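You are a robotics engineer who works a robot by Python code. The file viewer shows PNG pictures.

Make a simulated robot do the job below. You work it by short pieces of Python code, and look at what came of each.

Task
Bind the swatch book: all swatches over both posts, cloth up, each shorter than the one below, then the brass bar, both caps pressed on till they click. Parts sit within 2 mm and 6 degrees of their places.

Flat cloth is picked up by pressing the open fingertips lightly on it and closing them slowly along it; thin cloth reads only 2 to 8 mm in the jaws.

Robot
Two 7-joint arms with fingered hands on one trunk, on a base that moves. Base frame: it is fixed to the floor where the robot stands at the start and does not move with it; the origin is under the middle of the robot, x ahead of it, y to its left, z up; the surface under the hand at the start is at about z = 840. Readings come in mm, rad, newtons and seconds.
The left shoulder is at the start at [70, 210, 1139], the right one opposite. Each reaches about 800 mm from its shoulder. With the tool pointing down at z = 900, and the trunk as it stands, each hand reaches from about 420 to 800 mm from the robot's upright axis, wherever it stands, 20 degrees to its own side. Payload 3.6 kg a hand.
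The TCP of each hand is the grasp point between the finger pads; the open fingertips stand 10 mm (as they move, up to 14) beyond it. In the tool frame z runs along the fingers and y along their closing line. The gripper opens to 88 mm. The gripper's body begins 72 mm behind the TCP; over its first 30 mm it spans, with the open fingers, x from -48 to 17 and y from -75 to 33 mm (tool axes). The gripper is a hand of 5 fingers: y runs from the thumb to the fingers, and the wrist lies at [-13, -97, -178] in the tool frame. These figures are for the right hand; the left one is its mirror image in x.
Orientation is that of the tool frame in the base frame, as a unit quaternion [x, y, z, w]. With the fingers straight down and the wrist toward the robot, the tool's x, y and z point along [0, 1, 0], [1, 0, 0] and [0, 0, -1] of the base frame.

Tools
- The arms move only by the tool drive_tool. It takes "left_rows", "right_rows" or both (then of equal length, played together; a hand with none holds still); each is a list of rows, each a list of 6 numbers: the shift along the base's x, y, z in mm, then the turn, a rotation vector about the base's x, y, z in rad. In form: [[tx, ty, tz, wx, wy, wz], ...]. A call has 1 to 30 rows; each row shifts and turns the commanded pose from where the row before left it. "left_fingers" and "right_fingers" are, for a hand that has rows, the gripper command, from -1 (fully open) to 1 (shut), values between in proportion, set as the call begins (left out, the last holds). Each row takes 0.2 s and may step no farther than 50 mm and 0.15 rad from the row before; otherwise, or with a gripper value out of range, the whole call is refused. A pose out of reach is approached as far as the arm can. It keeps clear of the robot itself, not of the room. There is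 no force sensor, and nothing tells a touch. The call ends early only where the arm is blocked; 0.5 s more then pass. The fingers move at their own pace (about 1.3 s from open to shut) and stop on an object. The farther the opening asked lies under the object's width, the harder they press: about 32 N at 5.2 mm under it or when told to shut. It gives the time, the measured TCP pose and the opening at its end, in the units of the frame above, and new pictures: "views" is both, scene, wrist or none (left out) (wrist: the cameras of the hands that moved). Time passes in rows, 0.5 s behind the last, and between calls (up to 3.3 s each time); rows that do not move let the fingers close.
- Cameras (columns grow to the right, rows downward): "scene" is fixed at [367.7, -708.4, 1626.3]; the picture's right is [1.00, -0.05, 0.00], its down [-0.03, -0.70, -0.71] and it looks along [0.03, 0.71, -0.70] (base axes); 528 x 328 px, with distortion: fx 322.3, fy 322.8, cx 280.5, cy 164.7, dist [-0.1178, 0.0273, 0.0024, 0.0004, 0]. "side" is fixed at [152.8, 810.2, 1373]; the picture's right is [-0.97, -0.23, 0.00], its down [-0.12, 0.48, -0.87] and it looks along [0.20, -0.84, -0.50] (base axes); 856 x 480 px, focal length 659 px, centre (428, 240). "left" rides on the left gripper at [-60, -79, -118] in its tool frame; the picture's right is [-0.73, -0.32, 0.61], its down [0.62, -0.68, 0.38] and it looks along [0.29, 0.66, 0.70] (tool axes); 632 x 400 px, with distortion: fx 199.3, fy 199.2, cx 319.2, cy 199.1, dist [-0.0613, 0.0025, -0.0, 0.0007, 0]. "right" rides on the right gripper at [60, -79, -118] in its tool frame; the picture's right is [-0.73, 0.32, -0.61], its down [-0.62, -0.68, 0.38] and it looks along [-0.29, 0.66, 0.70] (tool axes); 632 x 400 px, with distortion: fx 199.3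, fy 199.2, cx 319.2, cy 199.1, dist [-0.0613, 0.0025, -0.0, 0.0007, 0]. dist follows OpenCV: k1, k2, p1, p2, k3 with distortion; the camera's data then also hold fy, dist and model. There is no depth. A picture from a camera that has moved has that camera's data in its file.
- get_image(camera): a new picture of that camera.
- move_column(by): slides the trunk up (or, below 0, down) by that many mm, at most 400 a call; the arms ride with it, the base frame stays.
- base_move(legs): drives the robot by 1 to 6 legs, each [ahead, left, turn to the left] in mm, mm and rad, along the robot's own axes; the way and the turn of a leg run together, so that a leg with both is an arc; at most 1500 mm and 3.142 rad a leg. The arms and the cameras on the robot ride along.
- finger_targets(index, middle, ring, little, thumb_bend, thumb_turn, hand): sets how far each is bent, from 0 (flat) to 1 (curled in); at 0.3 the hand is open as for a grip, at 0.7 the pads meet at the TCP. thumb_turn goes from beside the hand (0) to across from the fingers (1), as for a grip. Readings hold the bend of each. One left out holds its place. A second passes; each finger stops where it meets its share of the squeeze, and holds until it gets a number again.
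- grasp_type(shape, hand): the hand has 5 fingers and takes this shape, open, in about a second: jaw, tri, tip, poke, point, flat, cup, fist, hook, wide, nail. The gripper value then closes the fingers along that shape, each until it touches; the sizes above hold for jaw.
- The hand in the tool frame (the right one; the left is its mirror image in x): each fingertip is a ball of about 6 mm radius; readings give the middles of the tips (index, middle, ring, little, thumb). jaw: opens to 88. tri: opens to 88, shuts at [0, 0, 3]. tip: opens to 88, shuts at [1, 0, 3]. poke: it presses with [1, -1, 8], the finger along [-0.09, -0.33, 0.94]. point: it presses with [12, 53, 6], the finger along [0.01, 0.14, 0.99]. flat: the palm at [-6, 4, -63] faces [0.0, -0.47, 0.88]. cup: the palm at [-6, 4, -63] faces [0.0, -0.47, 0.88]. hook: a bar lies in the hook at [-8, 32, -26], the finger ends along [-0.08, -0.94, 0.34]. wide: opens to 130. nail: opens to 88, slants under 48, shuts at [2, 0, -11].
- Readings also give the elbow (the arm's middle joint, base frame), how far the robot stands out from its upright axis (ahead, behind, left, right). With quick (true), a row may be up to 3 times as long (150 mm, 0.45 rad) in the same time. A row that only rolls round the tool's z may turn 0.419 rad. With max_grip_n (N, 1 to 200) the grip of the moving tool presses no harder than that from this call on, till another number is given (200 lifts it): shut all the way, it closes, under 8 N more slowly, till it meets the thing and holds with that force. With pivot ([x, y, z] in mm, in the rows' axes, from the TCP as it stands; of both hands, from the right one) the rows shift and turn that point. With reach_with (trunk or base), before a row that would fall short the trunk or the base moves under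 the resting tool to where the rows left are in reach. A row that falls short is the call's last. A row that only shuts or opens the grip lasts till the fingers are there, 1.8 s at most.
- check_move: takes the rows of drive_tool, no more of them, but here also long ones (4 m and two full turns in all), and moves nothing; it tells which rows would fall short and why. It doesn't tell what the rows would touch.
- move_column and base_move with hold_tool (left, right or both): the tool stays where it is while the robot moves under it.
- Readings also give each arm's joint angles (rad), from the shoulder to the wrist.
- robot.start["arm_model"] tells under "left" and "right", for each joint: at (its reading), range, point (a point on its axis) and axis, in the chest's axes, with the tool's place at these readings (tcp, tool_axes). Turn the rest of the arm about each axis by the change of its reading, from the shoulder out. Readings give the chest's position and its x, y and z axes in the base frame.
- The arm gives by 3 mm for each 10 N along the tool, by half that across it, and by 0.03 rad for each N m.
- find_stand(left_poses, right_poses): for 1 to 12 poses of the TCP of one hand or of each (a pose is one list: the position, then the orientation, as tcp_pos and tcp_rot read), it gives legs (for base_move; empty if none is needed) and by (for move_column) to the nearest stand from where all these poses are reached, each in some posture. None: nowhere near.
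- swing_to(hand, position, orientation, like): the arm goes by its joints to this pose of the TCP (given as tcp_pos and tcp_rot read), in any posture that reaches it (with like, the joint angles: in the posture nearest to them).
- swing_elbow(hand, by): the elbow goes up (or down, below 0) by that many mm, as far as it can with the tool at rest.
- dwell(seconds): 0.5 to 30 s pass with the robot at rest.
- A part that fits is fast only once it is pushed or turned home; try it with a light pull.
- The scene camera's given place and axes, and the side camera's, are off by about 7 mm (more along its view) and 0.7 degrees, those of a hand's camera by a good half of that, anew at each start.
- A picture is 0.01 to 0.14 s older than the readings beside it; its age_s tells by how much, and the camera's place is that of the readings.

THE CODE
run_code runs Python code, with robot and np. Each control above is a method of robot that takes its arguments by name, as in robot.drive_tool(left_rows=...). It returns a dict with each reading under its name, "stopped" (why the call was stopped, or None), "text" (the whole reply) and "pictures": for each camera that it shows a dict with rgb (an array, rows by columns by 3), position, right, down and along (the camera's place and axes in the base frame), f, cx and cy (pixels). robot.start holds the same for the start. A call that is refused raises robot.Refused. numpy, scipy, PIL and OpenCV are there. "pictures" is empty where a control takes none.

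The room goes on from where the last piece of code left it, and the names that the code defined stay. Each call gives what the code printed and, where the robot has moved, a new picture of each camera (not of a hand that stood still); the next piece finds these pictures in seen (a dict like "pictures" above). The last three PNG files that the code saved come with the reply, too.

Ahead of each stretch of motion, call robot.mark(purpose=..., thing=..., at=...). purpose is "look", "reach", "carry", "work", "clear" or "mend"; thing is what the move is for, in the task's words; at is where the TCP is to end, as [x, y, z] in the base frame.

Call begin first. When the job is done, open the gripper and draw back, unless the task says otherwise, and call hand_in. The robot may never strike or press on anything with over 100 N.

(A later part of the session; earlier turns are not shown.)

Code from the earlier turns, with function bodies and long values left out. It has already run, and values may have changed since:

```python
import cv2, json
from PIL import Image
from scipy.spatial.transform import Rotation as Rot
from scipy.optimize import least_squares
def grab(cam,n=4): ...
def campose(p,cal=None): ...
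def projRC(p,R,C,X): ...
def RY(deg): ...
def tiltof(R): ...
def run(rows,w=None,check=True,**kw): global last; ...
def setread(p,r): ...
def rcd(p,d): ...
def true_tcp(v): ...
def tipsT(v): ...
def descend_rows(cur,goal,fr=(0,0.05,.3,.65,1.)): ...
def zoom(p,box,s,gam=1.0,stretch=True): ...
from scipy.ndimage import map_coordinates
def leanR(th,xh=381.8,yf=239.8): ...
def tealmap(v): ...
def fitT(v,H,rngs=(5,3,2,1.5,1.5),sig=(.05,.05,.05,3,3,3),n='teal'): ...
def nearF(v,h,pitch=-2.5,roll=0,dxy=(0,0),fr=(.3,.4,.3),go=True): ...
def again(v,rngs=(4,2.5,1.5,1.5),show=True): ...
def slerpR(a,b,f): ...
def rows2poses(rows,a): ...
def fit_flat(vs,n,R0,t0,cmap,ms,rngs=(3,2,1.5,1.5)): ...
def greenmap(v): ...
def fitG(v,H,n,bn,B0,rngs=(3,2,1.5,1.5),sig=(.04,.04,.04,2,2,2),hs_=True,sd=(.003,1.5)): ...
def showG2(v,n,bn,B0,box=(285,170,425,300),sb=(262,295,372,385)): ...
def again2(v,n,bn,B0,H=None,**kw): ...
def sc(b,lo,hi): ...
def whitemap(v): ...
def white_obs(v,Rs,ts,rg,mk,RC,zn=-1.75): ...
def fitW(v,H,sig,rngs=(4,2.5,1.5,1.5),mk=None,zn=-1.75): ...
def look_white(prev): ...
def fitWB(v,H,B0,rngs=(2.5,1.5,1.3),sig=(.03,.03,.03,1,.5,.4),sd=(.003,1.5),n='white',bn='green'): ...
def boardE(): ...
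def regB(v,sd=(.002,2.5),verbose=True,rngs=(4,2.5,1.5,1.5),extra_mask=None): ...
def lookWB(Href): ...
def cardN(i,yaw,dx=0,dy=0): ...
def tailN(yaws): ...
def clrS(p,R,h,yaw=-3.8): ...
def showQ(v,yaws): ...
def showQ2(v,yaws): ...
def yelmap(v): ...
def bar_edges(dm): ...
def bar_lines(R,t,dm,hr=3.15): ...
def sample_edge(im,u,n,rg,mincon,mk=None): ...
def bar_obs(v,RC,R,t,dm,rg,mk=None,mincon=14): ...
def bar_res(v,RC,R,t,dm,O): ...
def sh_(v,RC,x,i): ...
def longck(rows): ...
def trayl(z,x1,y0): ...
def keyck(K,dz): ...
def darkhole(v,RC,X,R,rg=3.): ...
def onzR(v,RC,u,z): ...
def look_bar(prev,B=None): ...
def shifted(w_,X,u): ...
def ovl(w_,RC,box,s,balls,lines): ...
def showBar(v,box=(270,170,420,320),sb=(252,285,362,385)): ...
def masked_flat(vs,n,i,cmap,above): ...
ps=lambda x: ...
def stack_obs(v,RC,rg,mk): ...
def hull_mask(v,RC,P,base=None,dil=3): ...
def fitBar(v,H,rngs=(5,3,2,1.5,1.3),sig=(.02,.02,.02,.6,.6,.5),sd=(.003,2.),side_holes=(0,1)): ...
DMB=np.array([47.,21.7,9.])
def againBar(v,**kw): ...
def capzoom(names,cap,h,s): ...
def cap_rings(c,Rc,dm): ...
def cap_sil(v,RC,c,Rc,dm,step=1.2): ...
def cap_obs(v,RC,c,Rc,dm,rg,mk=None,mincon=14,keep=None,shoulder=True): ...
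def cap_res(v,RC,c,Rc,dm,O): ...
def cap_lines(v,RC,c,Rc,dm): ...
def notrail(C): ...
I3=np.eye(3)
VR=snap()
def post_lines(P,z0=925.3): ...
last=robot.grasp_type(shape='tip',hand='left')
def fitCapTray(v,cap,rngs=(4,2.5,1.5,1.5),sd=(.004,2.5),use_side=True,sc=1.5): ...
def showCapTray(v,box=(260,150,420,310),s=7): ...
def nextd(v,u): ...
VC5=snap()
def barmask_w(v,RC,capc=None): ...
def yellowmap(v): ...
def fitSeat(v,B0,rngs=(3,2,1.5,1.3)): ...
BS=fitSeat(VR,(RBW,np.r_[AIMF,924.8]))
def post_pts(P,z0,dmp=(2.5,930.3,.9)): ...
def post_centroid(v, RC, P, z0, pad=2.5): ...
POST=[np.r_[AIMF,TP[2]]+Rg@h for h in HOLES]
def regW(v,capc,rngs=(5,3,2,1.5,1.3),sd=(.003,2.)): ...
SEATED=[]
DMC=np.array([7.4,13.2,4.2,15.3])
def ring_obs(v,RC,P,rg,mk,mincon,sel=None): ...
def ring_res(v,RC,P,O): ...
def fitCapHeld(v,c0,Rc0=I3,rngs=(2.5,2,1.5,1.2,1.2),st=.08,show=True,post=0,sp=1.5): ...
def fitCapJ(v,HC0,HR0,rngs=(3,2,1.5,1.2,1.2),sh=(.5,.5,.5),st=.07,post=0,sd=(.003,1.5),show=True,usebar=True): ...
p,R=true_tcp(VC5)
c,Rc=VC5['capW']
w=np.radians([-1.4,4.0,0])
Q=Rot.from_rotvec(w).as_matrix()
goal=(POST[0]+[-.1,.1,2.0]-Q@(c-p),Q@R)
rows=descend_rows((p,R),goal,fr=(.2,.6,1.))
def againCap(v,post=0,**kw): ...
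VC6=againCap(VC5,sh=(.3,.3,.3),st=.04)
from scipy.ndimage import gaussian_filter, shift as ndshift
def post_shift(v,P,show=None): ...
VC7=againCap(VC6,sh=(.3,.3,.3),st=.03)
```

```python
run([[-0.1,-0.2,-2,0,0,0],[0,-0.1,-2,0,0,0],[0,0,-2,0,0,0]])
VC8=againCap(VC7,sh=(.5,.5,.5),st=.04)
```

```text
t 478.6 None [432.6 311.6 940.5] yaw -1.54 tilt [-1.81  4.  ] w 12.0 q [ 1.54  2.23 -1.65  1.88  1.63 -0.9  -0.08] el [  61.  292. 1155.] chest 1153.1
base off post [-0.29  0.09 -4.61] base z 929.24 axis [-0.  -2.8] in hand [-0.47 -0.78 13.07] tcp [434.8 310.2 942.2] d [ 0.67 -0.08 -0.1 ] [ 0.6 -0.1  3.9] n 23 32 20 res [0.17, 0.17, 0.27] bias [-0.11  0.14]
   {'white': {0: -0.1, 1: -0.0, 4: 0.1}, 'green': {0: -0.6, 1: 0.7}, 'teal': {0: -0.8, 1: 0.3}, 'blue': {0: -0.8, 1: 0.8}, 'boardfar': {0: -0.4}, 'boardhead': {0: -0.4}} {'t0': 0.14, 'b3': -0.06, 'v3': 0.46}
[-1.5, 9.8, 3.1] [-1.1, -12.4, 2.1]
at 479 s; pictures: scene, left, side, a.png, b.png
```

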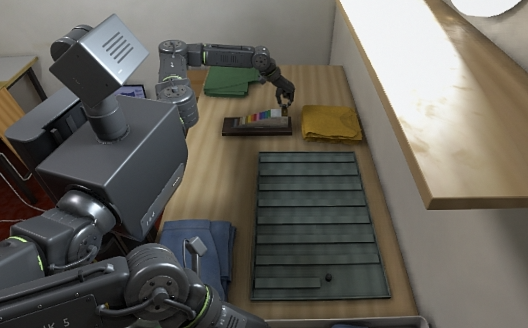

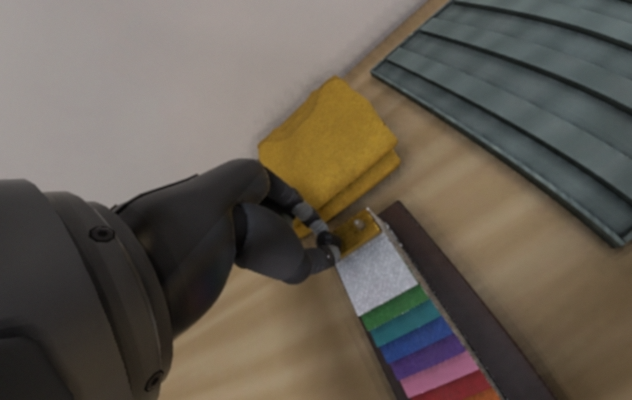

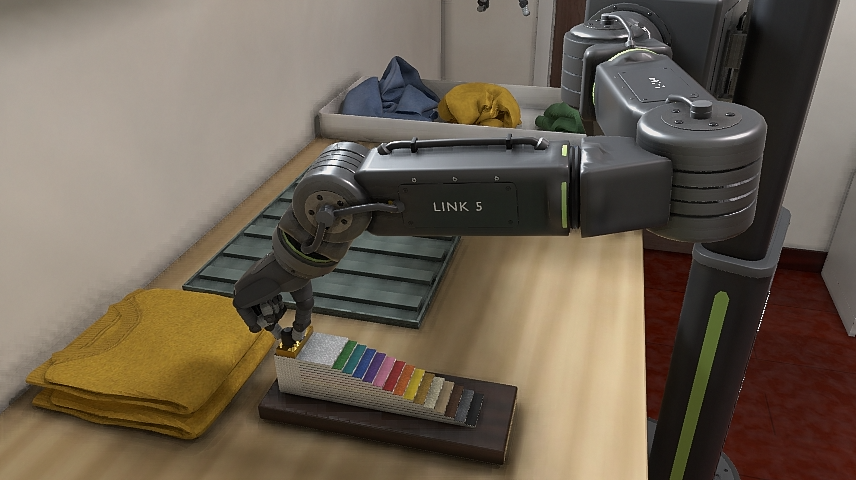

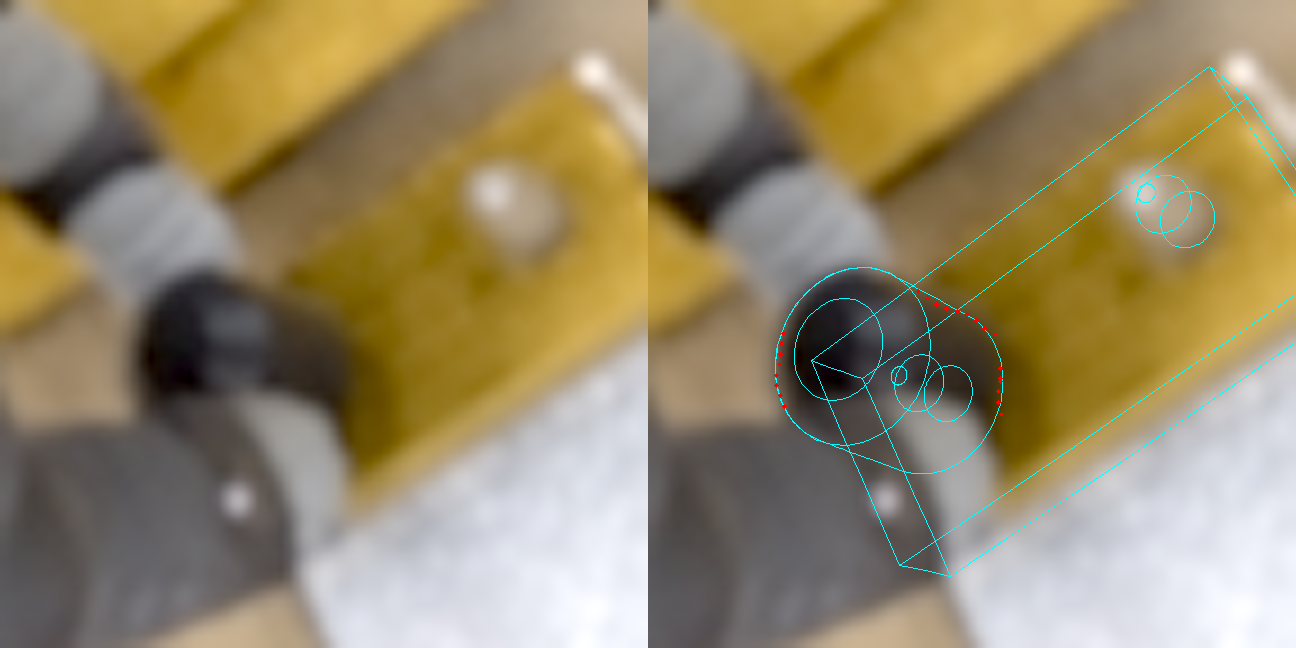

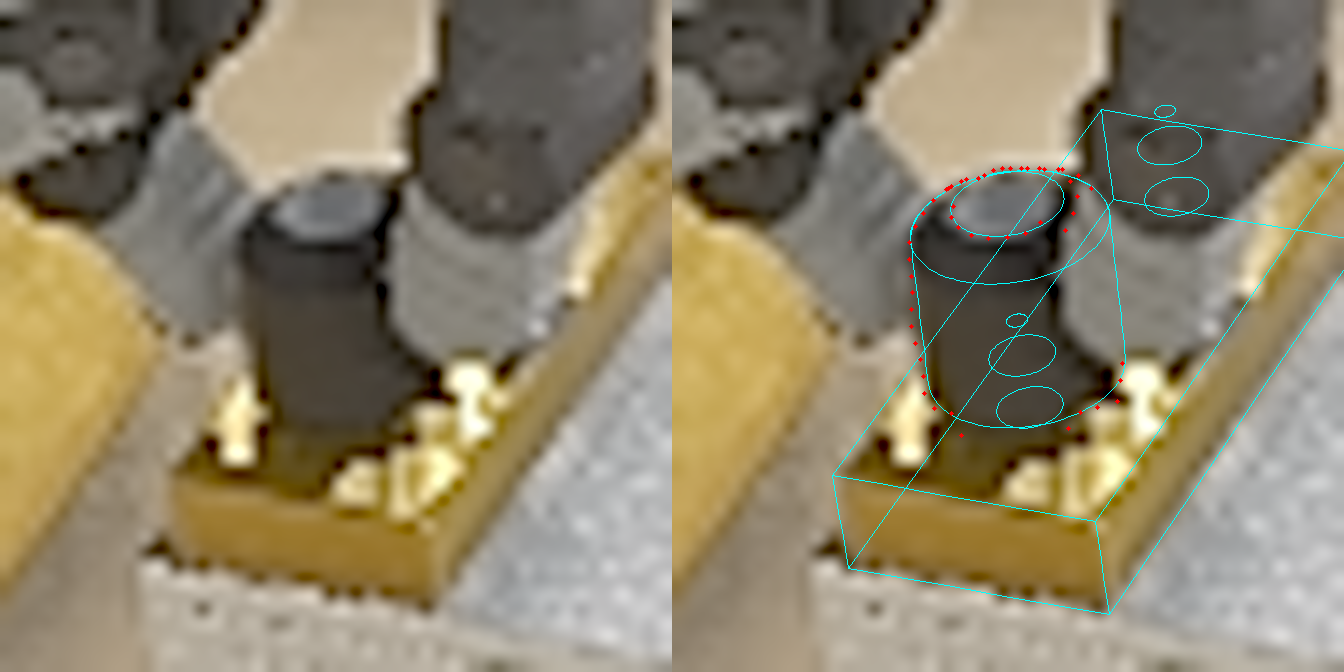

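```python
robot.mark(purpose='work',thing='cap',at=[435,310,937])
run([[0.05,0,-2,0,0,0],[0.05,0,-2,0,0,0],[0,0,-2,0,0,0]])
VC9=againCap(VC8,sh=(.6,.6,1.),st=.04)
```

```text
t 479.4 None [434.5 310.8 937. ] yaw -1.54 tilt [-1.81  4.  ] w 12.0 q [ 1.54  2.22 -1.67  1.88  1.63 -0.88 -0.08] el [  64.  290. 1153.] chest 1153.1
base off post [-0.12  0.27 -6.82] base z 927.04 axis [ 1.3 -4.5] in hand [ 0.01 -0.87 12.38] tcp [435.  309.9 939.3] d [ 0.72 -0.1  -0.08] [ 2.1 -1.   3.8] n 22 25 18 res [0.29, 0.34, 0.2] bias [-0.14 -0.08]
   {'white': {0: -0.3, 1: -0.1, 4: 0.1}, 'green': {0: -0.6, 1: 0.6}, 'teal': {0: -0.8, 1: 0.5}, 'blue': {0: -0.8, 1: 0.6}, 'boardfar': {0: -0.4}, 'boardhead': {0: -0.5}} {'t0': 0.07, 'b3': -0.23, 'v3': 0.47}
[-1.5, 9.8, 3.1] [-1.1, -12.4, 2.1]
at 479 s; pictures: scene, left, side, a.png, b.png
```

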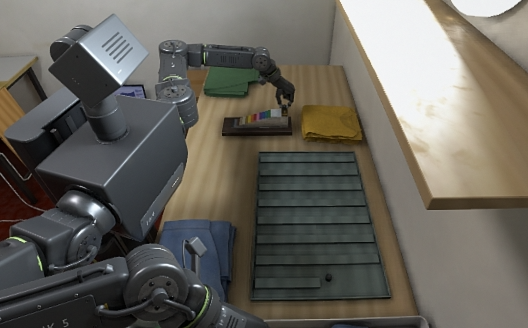

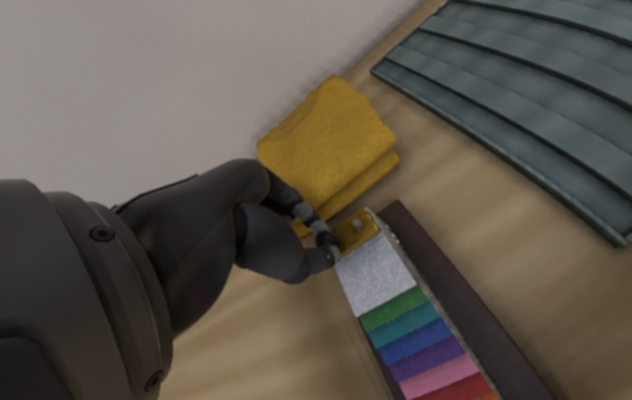

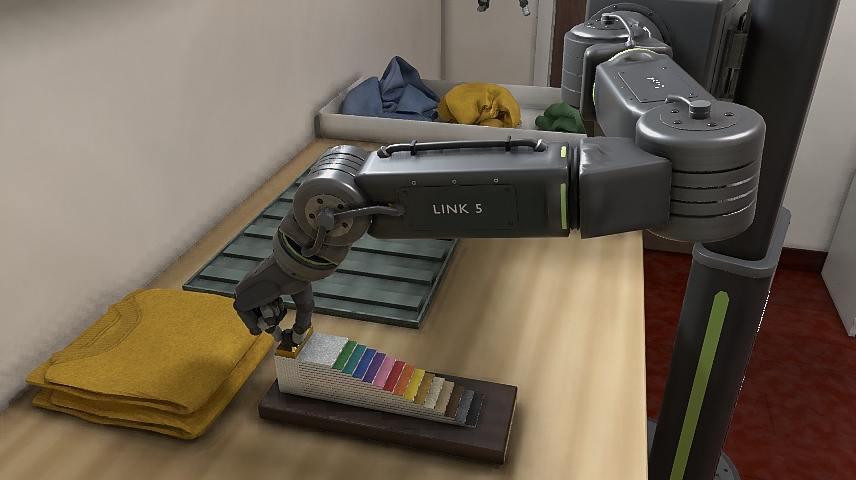

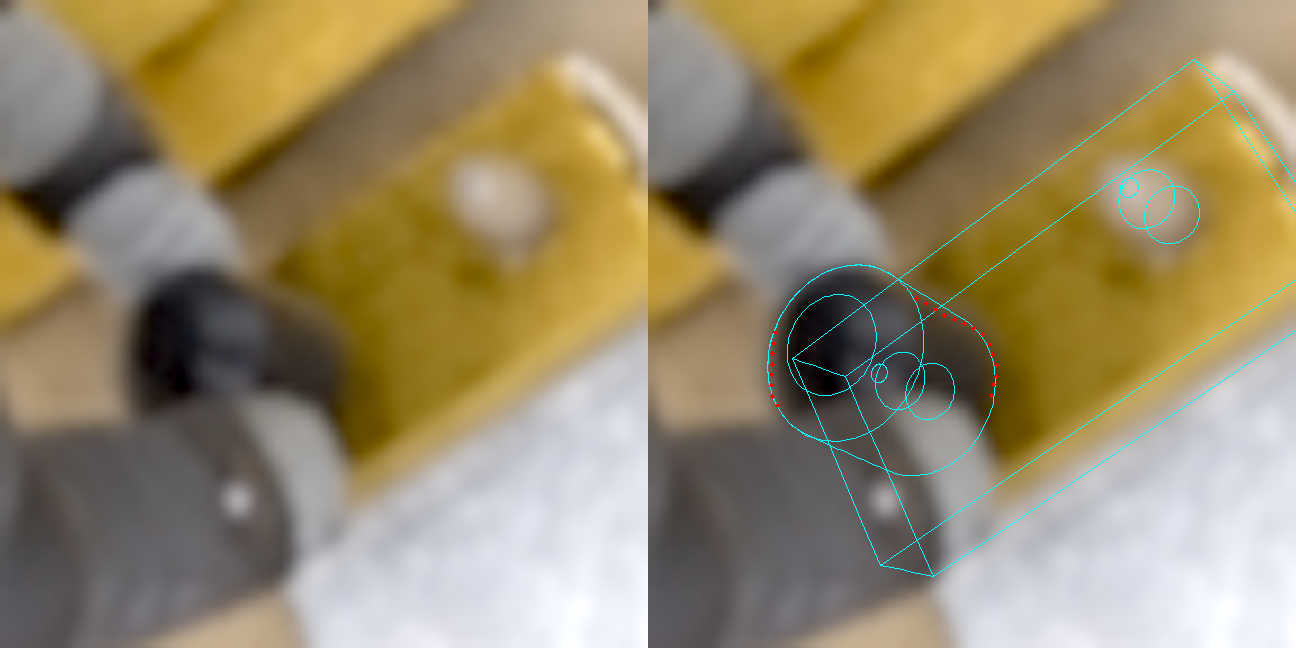

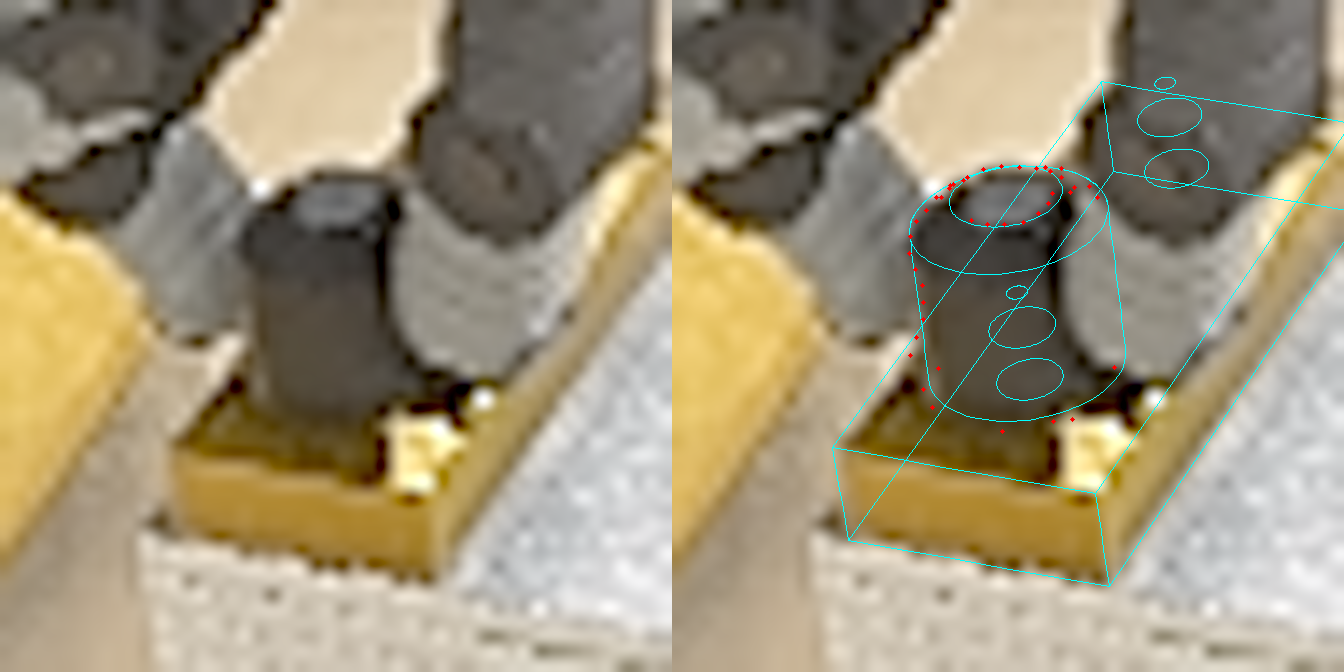

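```python
run([[0,0,0,0,0,0],[0,0,-2,0,0,0],[0,0,-2,0,0,0]],w=7,max_grip_n=20)
VC10=againCap(VC9,sh=(.6,.6,1.2),st=.04)
```

```text
t 480.2 None [435.  311.8 935.3] yaw -1.38 tilt [-1.98  3.83] w 10.2 q [ 1.55  2.23 -1.67  1.87  1.62 -0.89 -0.08] el [  60.  292. 1153.] chest 1150.3
base off post [-0.06  0.49 -7.26] base z 926.60 axis [ 2.7 -5.6] in hand [-0.08 -1.13 10.92] tcp [435.2 310.1 937.4] d [ 0.79 -0.13 -0.12] [ 2.7 -0.8  3.3] n 16 28 18 res [0.4, 0.38, 0.3] bias [-0.13 -0.  ]
   {'white': {0: -0.2, 1: -0.1, 4: 0.0}, 'green': {0: -0.4, 1: 0.5}, 'teal': {0: -0.8, 1: 0.4}, 'blue': {0: -0.8, 1: 0.6}, 'boardfar': {0: -0.3}, 'boardhead': {0: -0.5}} {'t0': -0.01, 'b3': -0.2, 'v3': 0.27}
[-0.6, 8.7, 2.8] [-2.6, -11.1, 2.1]
at 480 s; pictures: scene, side, a.png, b.png
```

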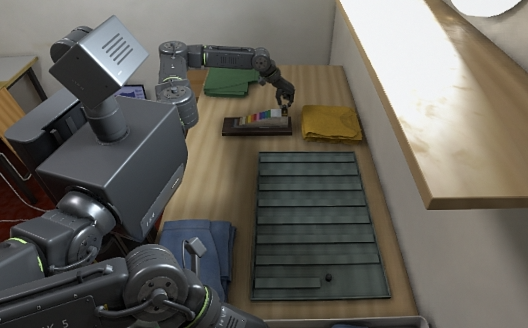

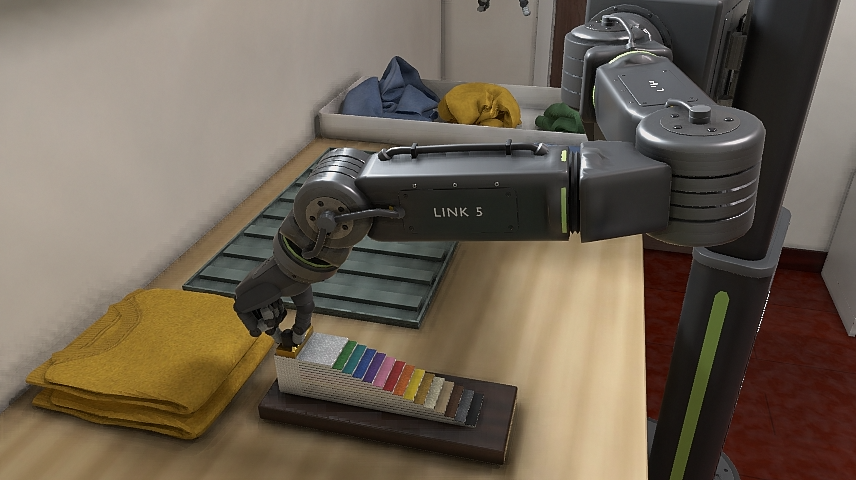

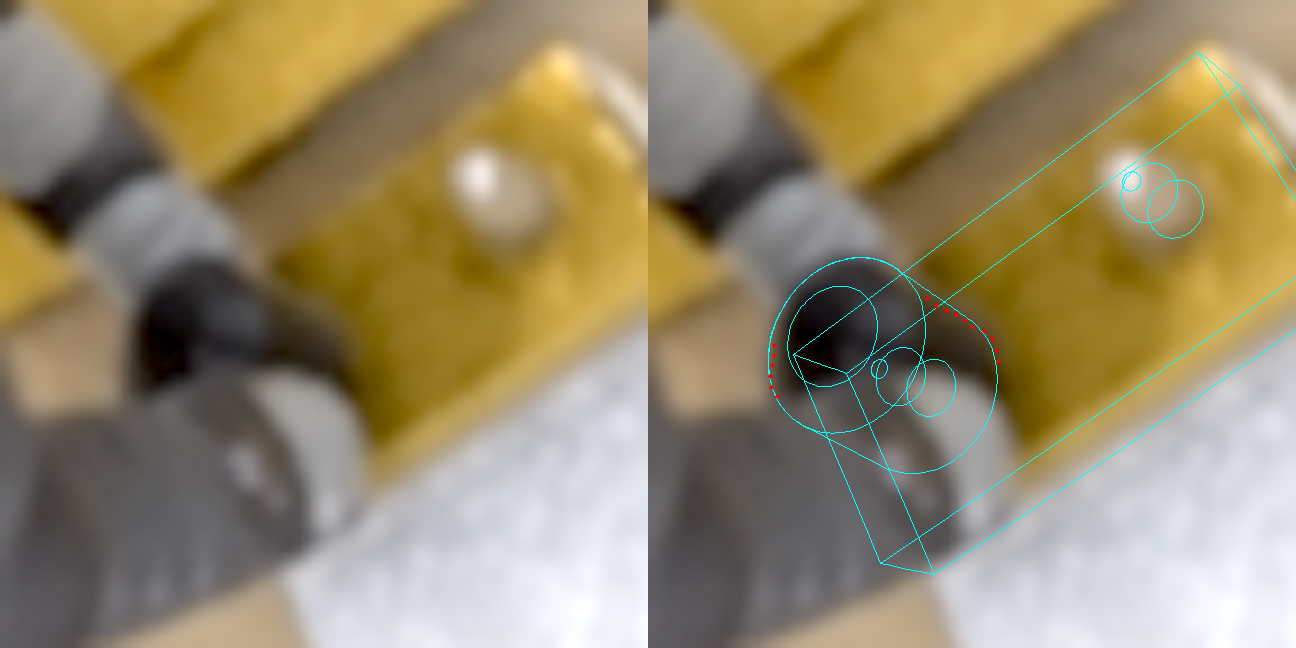

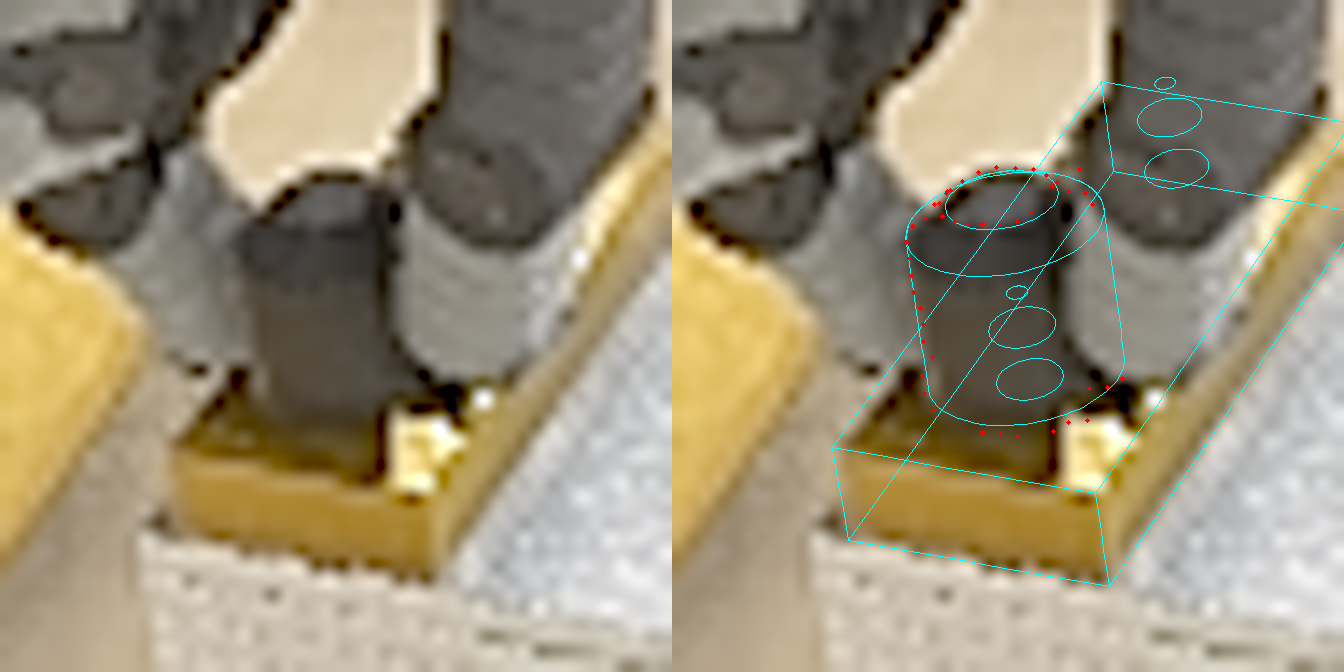

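```python
run([[0,0,2.5,0,0,0],[0,0,2.5,0,0,0],[0,0,2.3,0,0,0]])
VC11=againCap(VC10,sh=(.6,.6,1.2),st=.04)
Image.fromarray(np.hstack([zoom(v['vs'],(268,318,304,364),9,.6,False) for v in (VC8,VC9,VC10,VC11)])).save('c.png')
```

```text
t 481.4 None [433.6 310.7 937.9] yaw -1.38 tilt [-1.98  4.  ] w 9.8 q [ 1.55  2.23 -1.65  1.88  1.63 -0.9  -0.07] el [  63.  293. 1152.] chest 1148.8
base off post [-0.37  0.79 -4.96] base z 928.89 axis [ 4.9 -5.8] in hand [ 0.64 -1.27 11.53] tcp [435.1 309.7 940.3] d [ 0.74 -0.18  0.01] [ 2.2 -0.9  2.9] n 18 23 20 res [0.26, 0.22, 0.26] bias [-0.18 -0.04]
   {'white': {0: -0.2, 1: -0.1, 4: 0.1}, 'green': {0: -0.6, 1: 0.5}, 'teal': {0: -0.8, 1: 0.4}, 'blue': {0: -0.8, 1: 0.9}, 'boardfar': {0: -0.2}, 'boardhead': {0: -0.2}} {'t0': 0.21, 'b3': -0.36, 'v3': 0.67}
[-0.6, 8.7, 2.8] [-0.8, -10.9, 2.1]
at 481 s; pictures: scene, left, side, a.png, b.png, c.png
```

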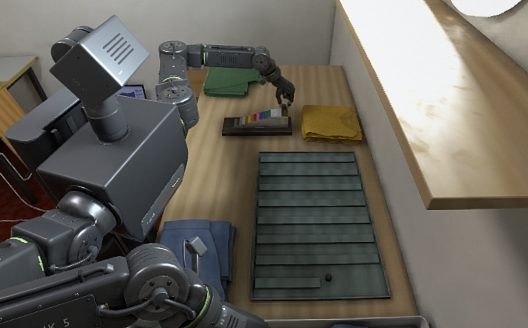

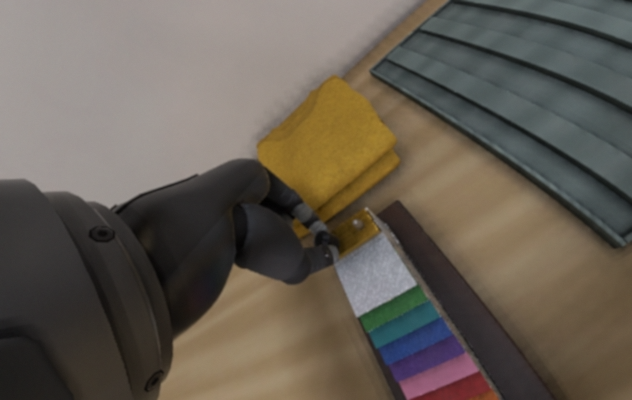

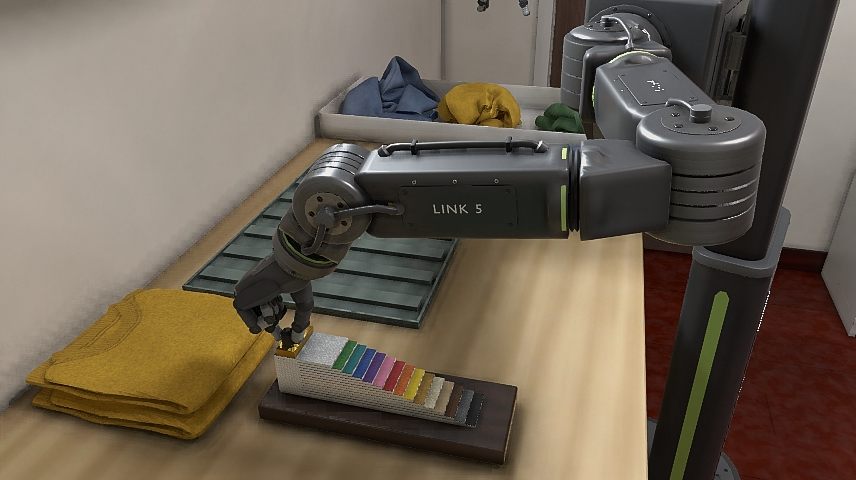

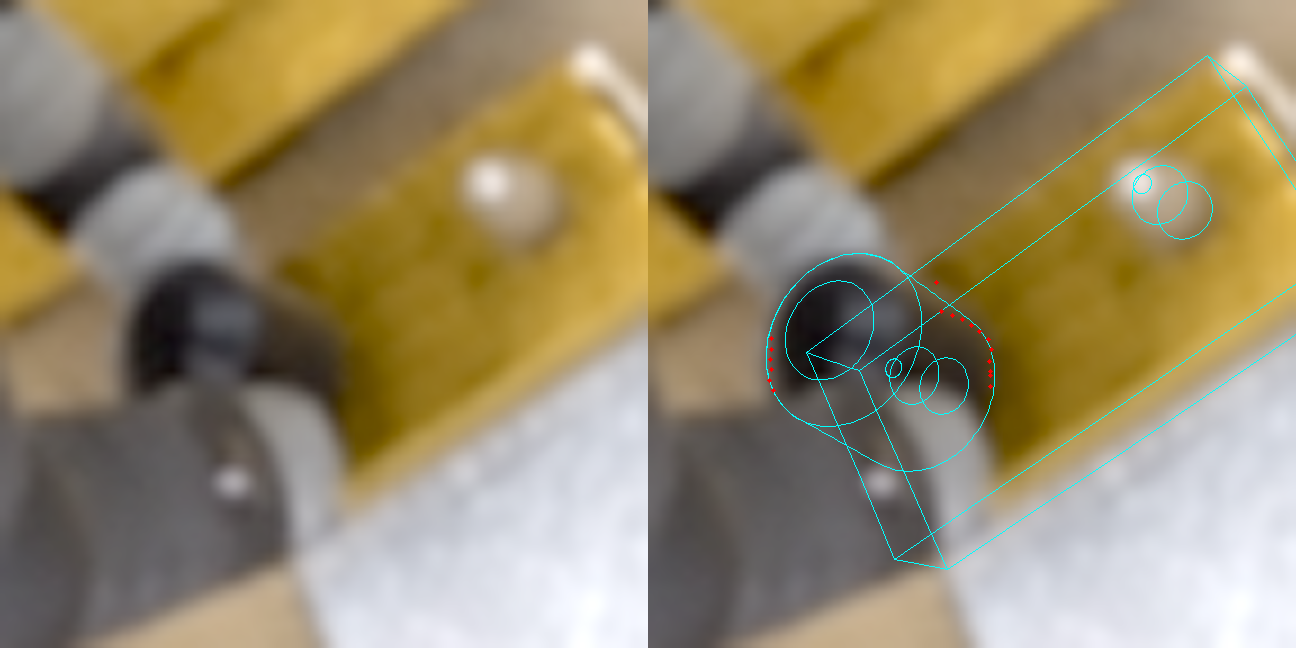

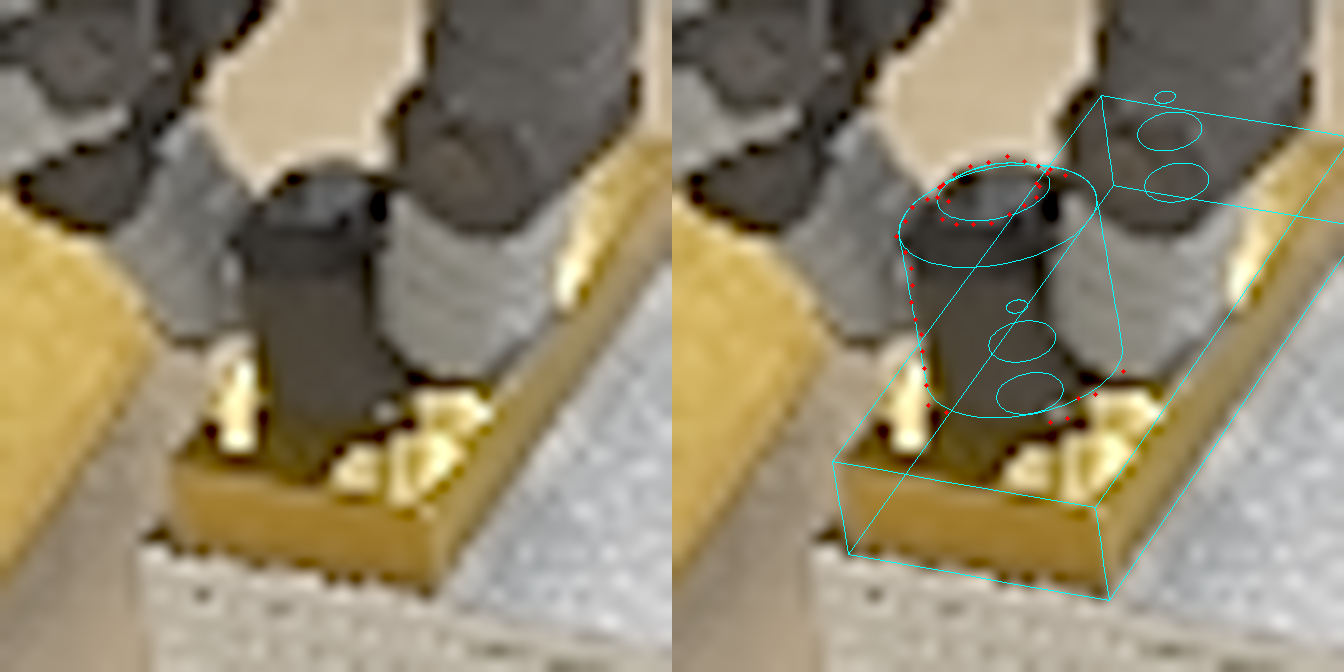

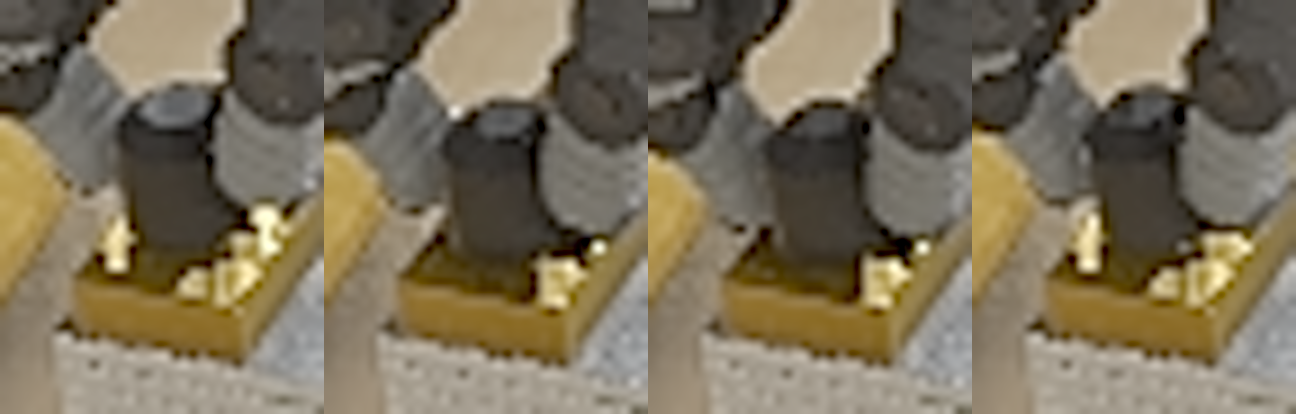

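```python
def imshift(a,b,box,m0=None):
    x0,y0,x1,y1=box; A=a['avg'].mean(2); B=b['avg'].mean(2); yy,xx=np.mgrid[y0:y1,x0:x1].astype(float); A=gaussian_filter(A,.6); B=gaussian_filter(B,.6); a0=A[y0:y1,x0:x1].ravel()
    def f(q):
        bb=map_coordinates(B,[yy+q[1],xx+q[0]],order=3).ravel(); M=np.c_[bb,np.ones(len(bb))]; return M@np.linalg.lstsq(M,a0,rcond=None)[0]-a0
    return least_squares(f,[.01,.01],x_scale=.1).x.round(2)
def vprof(v,x0,x1,y0,y1,sl):
    A=v['avg']; ys=np.arange(y0,y1,.1); return ys,np.mean([np.stack([map_coordinates(A[...,c],[ys+sl*(x-x0),0*ys+x],order=3) for c in range(3)],-1) for x in range(x0,x1)],0)
boxes={'barfront':(276,351,298,359),'stack hi':(272,358,300,368),'stack mid':(275,368,320,382),'stack low':(277,384,320,398),'board head':(255,398,280,422),'board tail':(485,385,520,465),'shirt':(150,400,220,440),'white':(305,335,345,365)}
for nm,v in (('VC8',VC8),('VC9',VC9),('VC10',VC10),('VC11',VC11)):
    print(nm,{k:imshift(VC7['vs'],v['vs'],b).tolist() for k,b in boxes.items()})
Image.fromarray(np.hstack([zoom(v['vs'],(268,318,324,368),8,.7,False) for v in (VC8,VC9,VC11)])).save('c.png')
```

```text
VC8 {'barfront': [0.06, -0.08], 'stack hi': [0.01, -0.02], 'stack mid': [0.06, 0.01], 'stack low': [0.01, 0.01], 'board head': [0.01, 0.01], 'board tail': [0.01, 0.01], 'shirt': [0.01, 0.01], 'white': [-0.0, -0.0]}
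VC9 {'barfront': [0.02, -0.01], 'stack hi': [0.01, 0.01], 'stack mid': [0.01, 0.01], 'stack low': [0.01, 0.01], 'board head': [0.01, 0.01], 'board tail': [0.01, 0.01], 'shirt': [0.01, 0.01], 'white': [0.01, 0.01]}
VC10 {'barfront': [0.02, 0.01], 'stack hi': [0.01, 0.01], 'stack mid': [0.01, 0.01], 'stack low': [0.01, 0.01], 'board head': [0.01, 0.01], 'board tail': [0.01, 0.01], 'shirt': [0.01, 0.01], 'white': [0.01, 0.01]}
VC11 {'barfront': [0.02, -0.04], 'stack hi': [0.02, -0.06], 'stack mid': [0.06, 0.01], 'stack low': [0.01, 0.0], 'board head': [0.01, 0.01], 'board tail': [0.01, 0.01], 'shirt': [0.01, 0.01], 'white': [-0.01, -0.01]}
at 481 s; pictures: c.png
```

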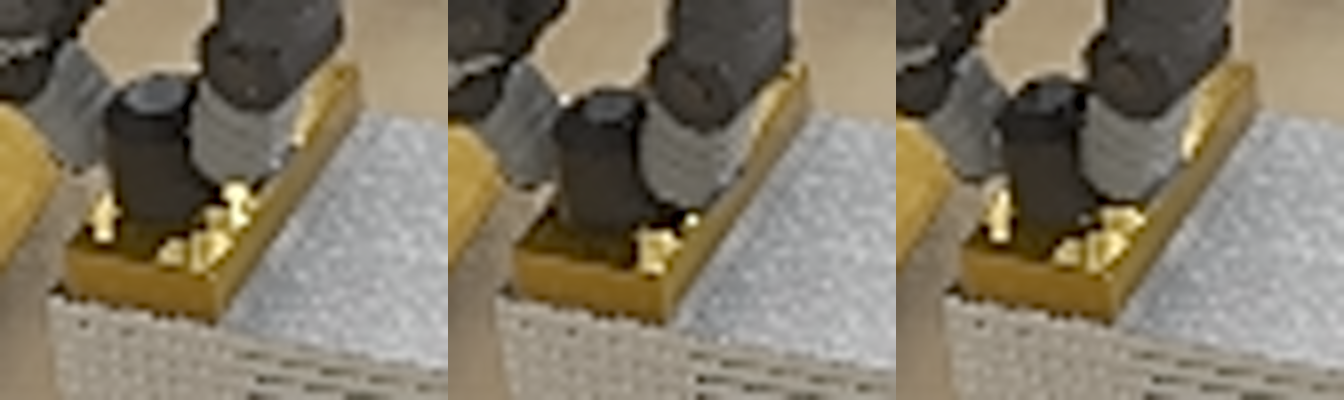

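```python
p,R=true_tcp(VC11); print(p)
robot.mark(purpose='work',thing='cap',at=[434,310,954])
g=(np.array([POST[0][0]+.6,POST[0][1]+.5,954.5]),RY(-1.5)); w=Rot.from_matrix(g[1]@R.T).as_rotvec(); d=g[0]-p
rows=[[0,0,-1.8,0,0,0],[0,0,0,0,0,0]]+[list(np.r_[d[0]*f,d[1]*f,(d[2]+1.8)*h,w*f]) for f,h in ((.2,.25),(.45,.45),(.35,.3))]
run(rows,w=23)
VD1=setread(grab('left',6),last); VD1['vs']=grab('side',8); VD1['d']=nextd(VC11,VD1); print(last['left_fingertips'])
def fitCapFree(v,c0,post=0,rngs=(3,2,1.5,1.2,1.2),st=.06,mask_tips=True,show=True,sd=(.003,1.5),sxy=.4):
    # cap resting on its post, hand registered on the stack
    vs=v['vs']; RS=campose(vs); x0=np.r_[v['d'],np.zeros(7)]; x=x0.copy(); sg=np.r_[[sd[0]]*3,[sd[1]]*3,sxy,sxy,2.,st,st,.25,.25]; ym=yellowmap(v)
    def cp(x):
        Q=Rot.from_rotvec([x[9],x[10],0]).as_matrix(); return c0+x[6:9]+[0,0,4]-Q[:,2]*4,Q,DMC
    for rg in rngs:
        RC=rcd(v,x[:6]); v['d']=x[:6].copy(); T=tipsT(v); c,Rc,dm=cp(x); m=barmask_w(v,RC,[c]+SEATED)
        D=stack_obs(v,RC,rg,hull_mask(v,RC,np.vstack(bar_lines(*BS,DMB+[0,0,1])),m,5)); Ob=[o for o in bar_obs(ym,RC,*BS,DMB,rg,m,10) if not o[4]]
        mw=np.zeros(v['rgb'].shape[:2],np.uint8); ms=np.zeros(vs['rgb'].shape[:2],np.uint8)
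        ut=projRC(v,*RC,T[4]); cv2.circle(mw,tuple(int(round(q)) for q in ut),10,1,-1); cv2.line(mw,tuple(int(round(q)) for q in ut),(295,262),1,21)
        ut=projRC(v,*RC,T[0]); cv2.circle(mw,tuple(int(round(q)) for q in ut),9,1,-1)
        for X in T[[0,4]]: cv2.circle(ms,tuple(int(round(q)) for q in projRC(vs,*RS,X)+[.3,-.5]),6,1,-1)
        for cs_ in SEATED:
            ms=hull_mask(vs,RS,np.vstack(cap_rings(cs_,I3,DMC)),ms,1); mw=hull_mask(v,RC,np.vstack(cap_rings(cs_,I3,DMC)),mw,1)
        Ow=cap_obs(v,RC,c,Rc,dm,min(rg,1.5),mw,8,shoulder=False); Os=cap_obs(vs,RS,c,Rc,dm,min(rg,2),ms,22,keep=lambda X:(X-c)@Rc[:,2]>1,shoulder=False)
        def res(x):
            RC=rcd(v,x[:6]); c,Rc,dm=cp(x)
            return [((projRC(v,*RC,X)-uv)*nn).sum(1) if len(X) else np.zeros(0) for _,X,uv,nn,s,kd in D],bar_res(v,RC,*BS,DMB,Ob),cap_res(v,RC,c,Rc,dm,Ow)-x[11],cap_res(vs,RS,c,Rc,dm,Os)-x[12]
        def f(x):
            a,b,w_,s_=res(x); r=np.concatenate([q/d[4] for q,d in zip(a,D)]+[b/.8,w_/.8,s_/.4]); k=max(1,rg/1.5); return np.r_[(x-x0)/sg,np.sign(r)*k*np.sqrt(np.log1p((r/k)**2))]
        x=least_squares(f,x,x_scale=sg).x
    v['d']=x[:6].copy(); RC=rcd(v,v['d']); c,Rc,dm=cp(x); p,R=true_tcp(v); v['capW']=(c,Rc); v['HC']=R.T@(c-p); v['HR']=R.T@Rc; a,b,w_,s_=res(x)
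    print('base off post',(c-POST[post]).round(2),'base z %.2f'%c[2],'axis',np.degrees(Rc[:2,2]).round(1),'tcp',p.round(1),'tilt',np.degrees(tiltof(R))[:2].round(1),'n',len(Ow),len(Os),'res',[round(float(np.median(np.abs(q))),2) if len(q) else None for q in (w_,s_)],'bias',x[11:].round(2)); print('tips-post',(tipsT(v)[[0,4]]-np.r_[POST[post][:2],0]).round(1).tolist())
    if show:
        ln=bar_lines(*BS,DMB)[:12]; tp=cap_rings(c,Rc,dm)[2]
        for w_,RC_,O,h,s,fn in ((v,RC,Ow[:,:2],36,9,'a.png'),(vs,RS,Os[:,:2],24,14,'b.png')):
            u=projRC(w_,*RC_,np.r_[POST[post][:2],931]+[0,-8*(w_ is v)*(1-2*post),2]).astype(int); b=(u[0]-h,u[1]-h,u[0]+h,u[1]+h); im=ovl(w_,RC_,b,s,[(X,6) for X in tipsT(v)[[0,4]]],cap_lines(w_,RC_,c,Rc,dm)+ln+[np.vstack([tp,tp[:1]])])
            for e in O: cv2.circle(im,tuple(int(q) for q in (e[:2]+.5-b[:2])*s),2,(255,0,0),-1)
            Image.fromarray(np.hstack([zoom(w_,b,s,.6),im])).save(fn)
fitCapFree(VD1,np.r_[POST[0][:2],926.8])
```

```text
[435.08 309.74 940.31]
t 483.0 None [432.8 311.5 951.6] yaw -1.46 tilt [-0.97  0.01] w 23.7 q [ 1.57  2.28 -1.63  1.92  1.62 -0.86 -0.08] el [  46.  288. 1150.] chest 1148.8
[[0.6, 17.5, 3.1], [6.6, -4.7, -40.9], [21.5, -5.6, -47.1], [30.6, -6.1, -51.5], [0.4, -18.5, 1.5]]
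base off post [-0.36  0.23 -7.13] base z 926.73 axis [2.3 1.3] tcp [434.4 310.4 954.5] tilt [-0.1 -0.2] n 38 30 res [0.17, 0.2] bias [-0.36  0.07]
tips-post [[18.6, 1.1, 951.5], [-17.4, 1.9, 952.9]]
at 483 s; pictures: scene, left, side, a.png, b.png
```

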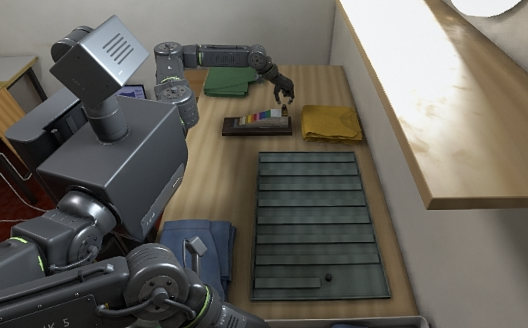

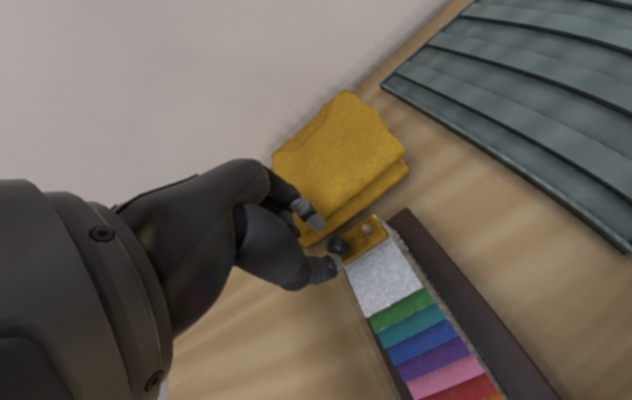

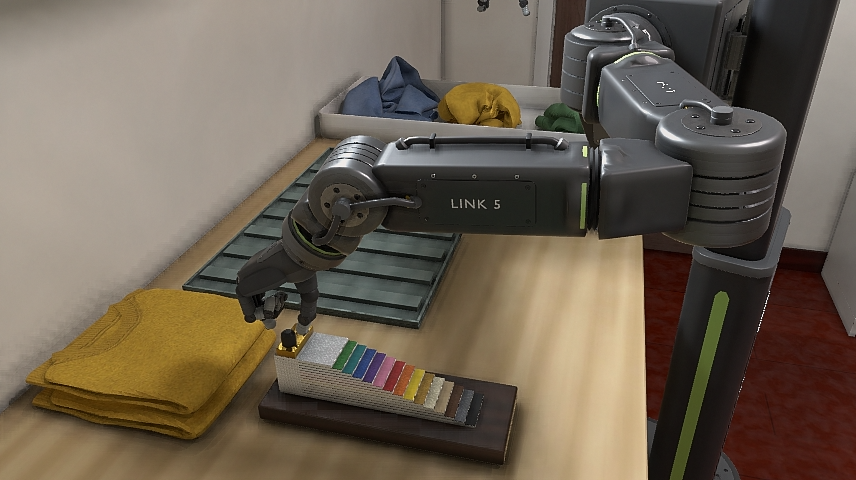

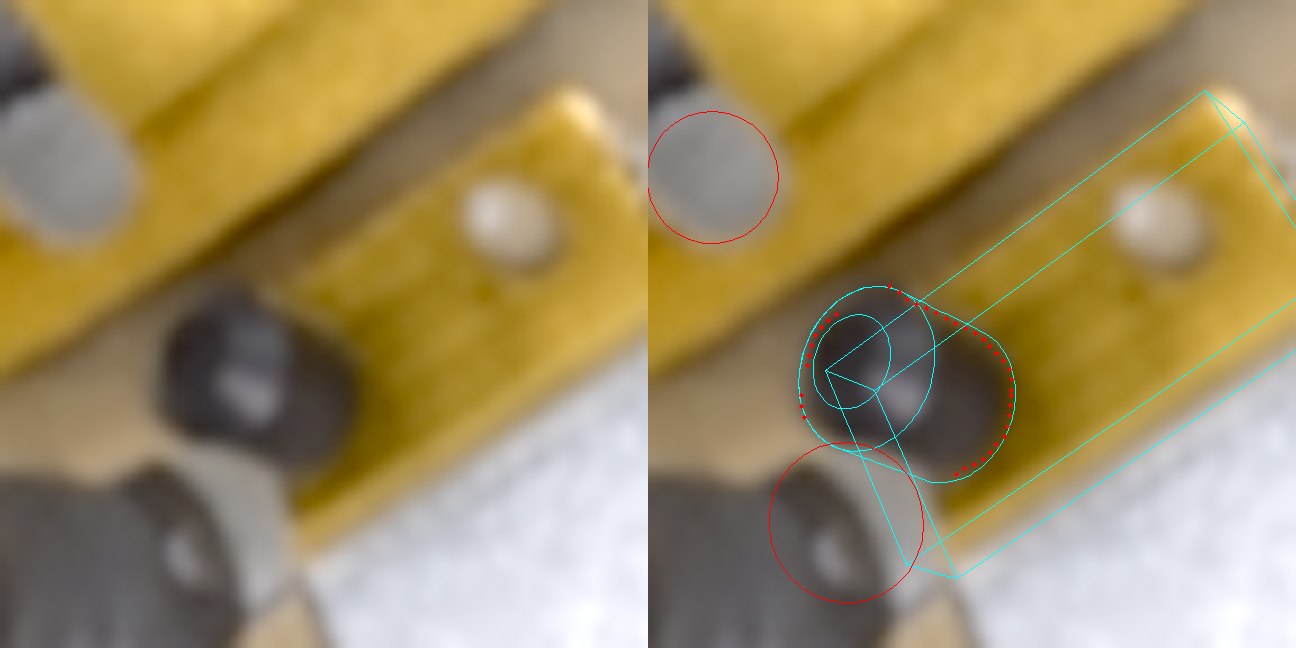

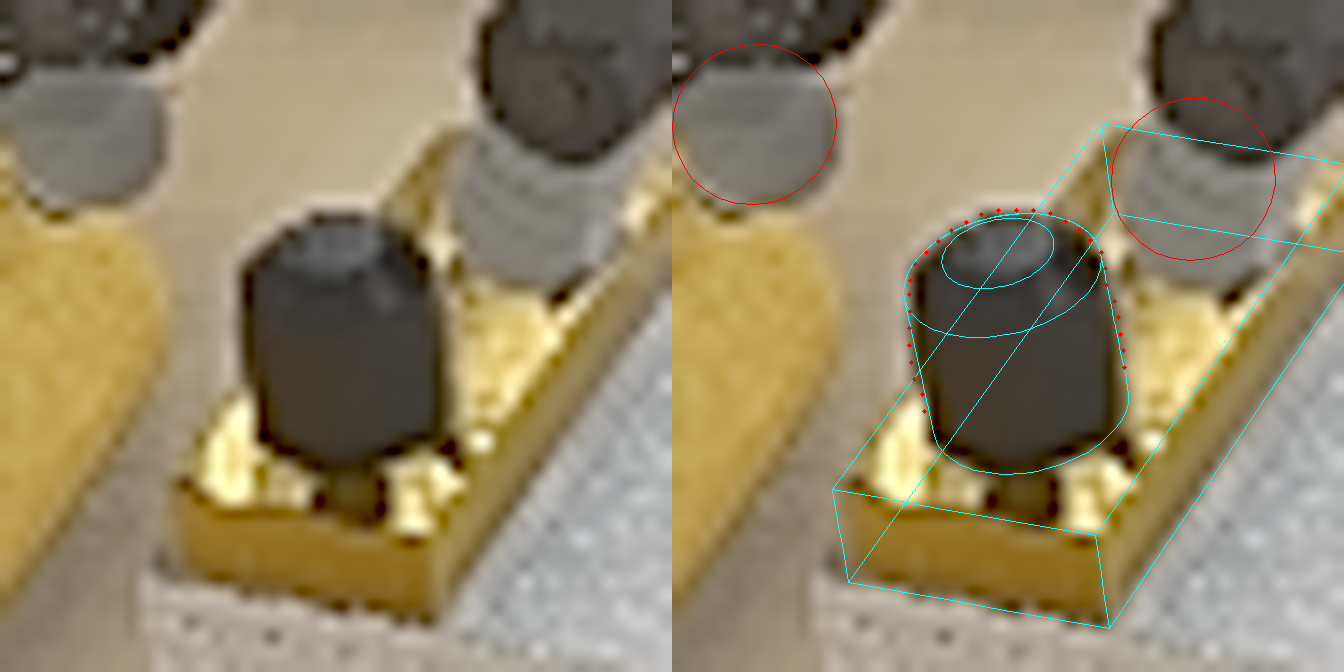

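```python
run([[-0.6,-1.0,-0.8,0,0,0],[0,0,0,0,0,0]],w=2,max_grip_n=20)
def againFree(v,post=0,**kw):
    u=setread(grab('left',6),last); u['vs']=grab('side',8); u['d']=nextd(v,u); fitCapFree(u,np.r_[POST[post][:2],v['capW'][0][2]],post,**kw); print(last['left_fingertips'][0],last['left_fingertips'][4]); return u
VD2=againFree(VD1,st=.03)
```

```text
t 484.0 None [430.9 311.  950.2] yaw -1.46 tilt [-0.97  0.01] w 5.4 q [ 1.56  2.28 -1.64  1.93  1.61 -0.85 -0.08] el [  44.  290. 1150.] chest 1148.8
base off post [-0.3   0.48 -8.51] base z 925.35 axis [-0.4 -0.4] tcp [433.2 309.1 950.6] tilt [-0.1 -0.2] n 30 16 res [0.22, 0.08] bias [-0.25  0.2 ]
tips-post [[5.7, -0.5, 947.6], [-8.8, 0.2, 949.1]]
[0.0, 5.8, 3.0] [0.2, -8.7, 1.4]
at 484 s; pictures: scene, left, side, a.png, b.png
```

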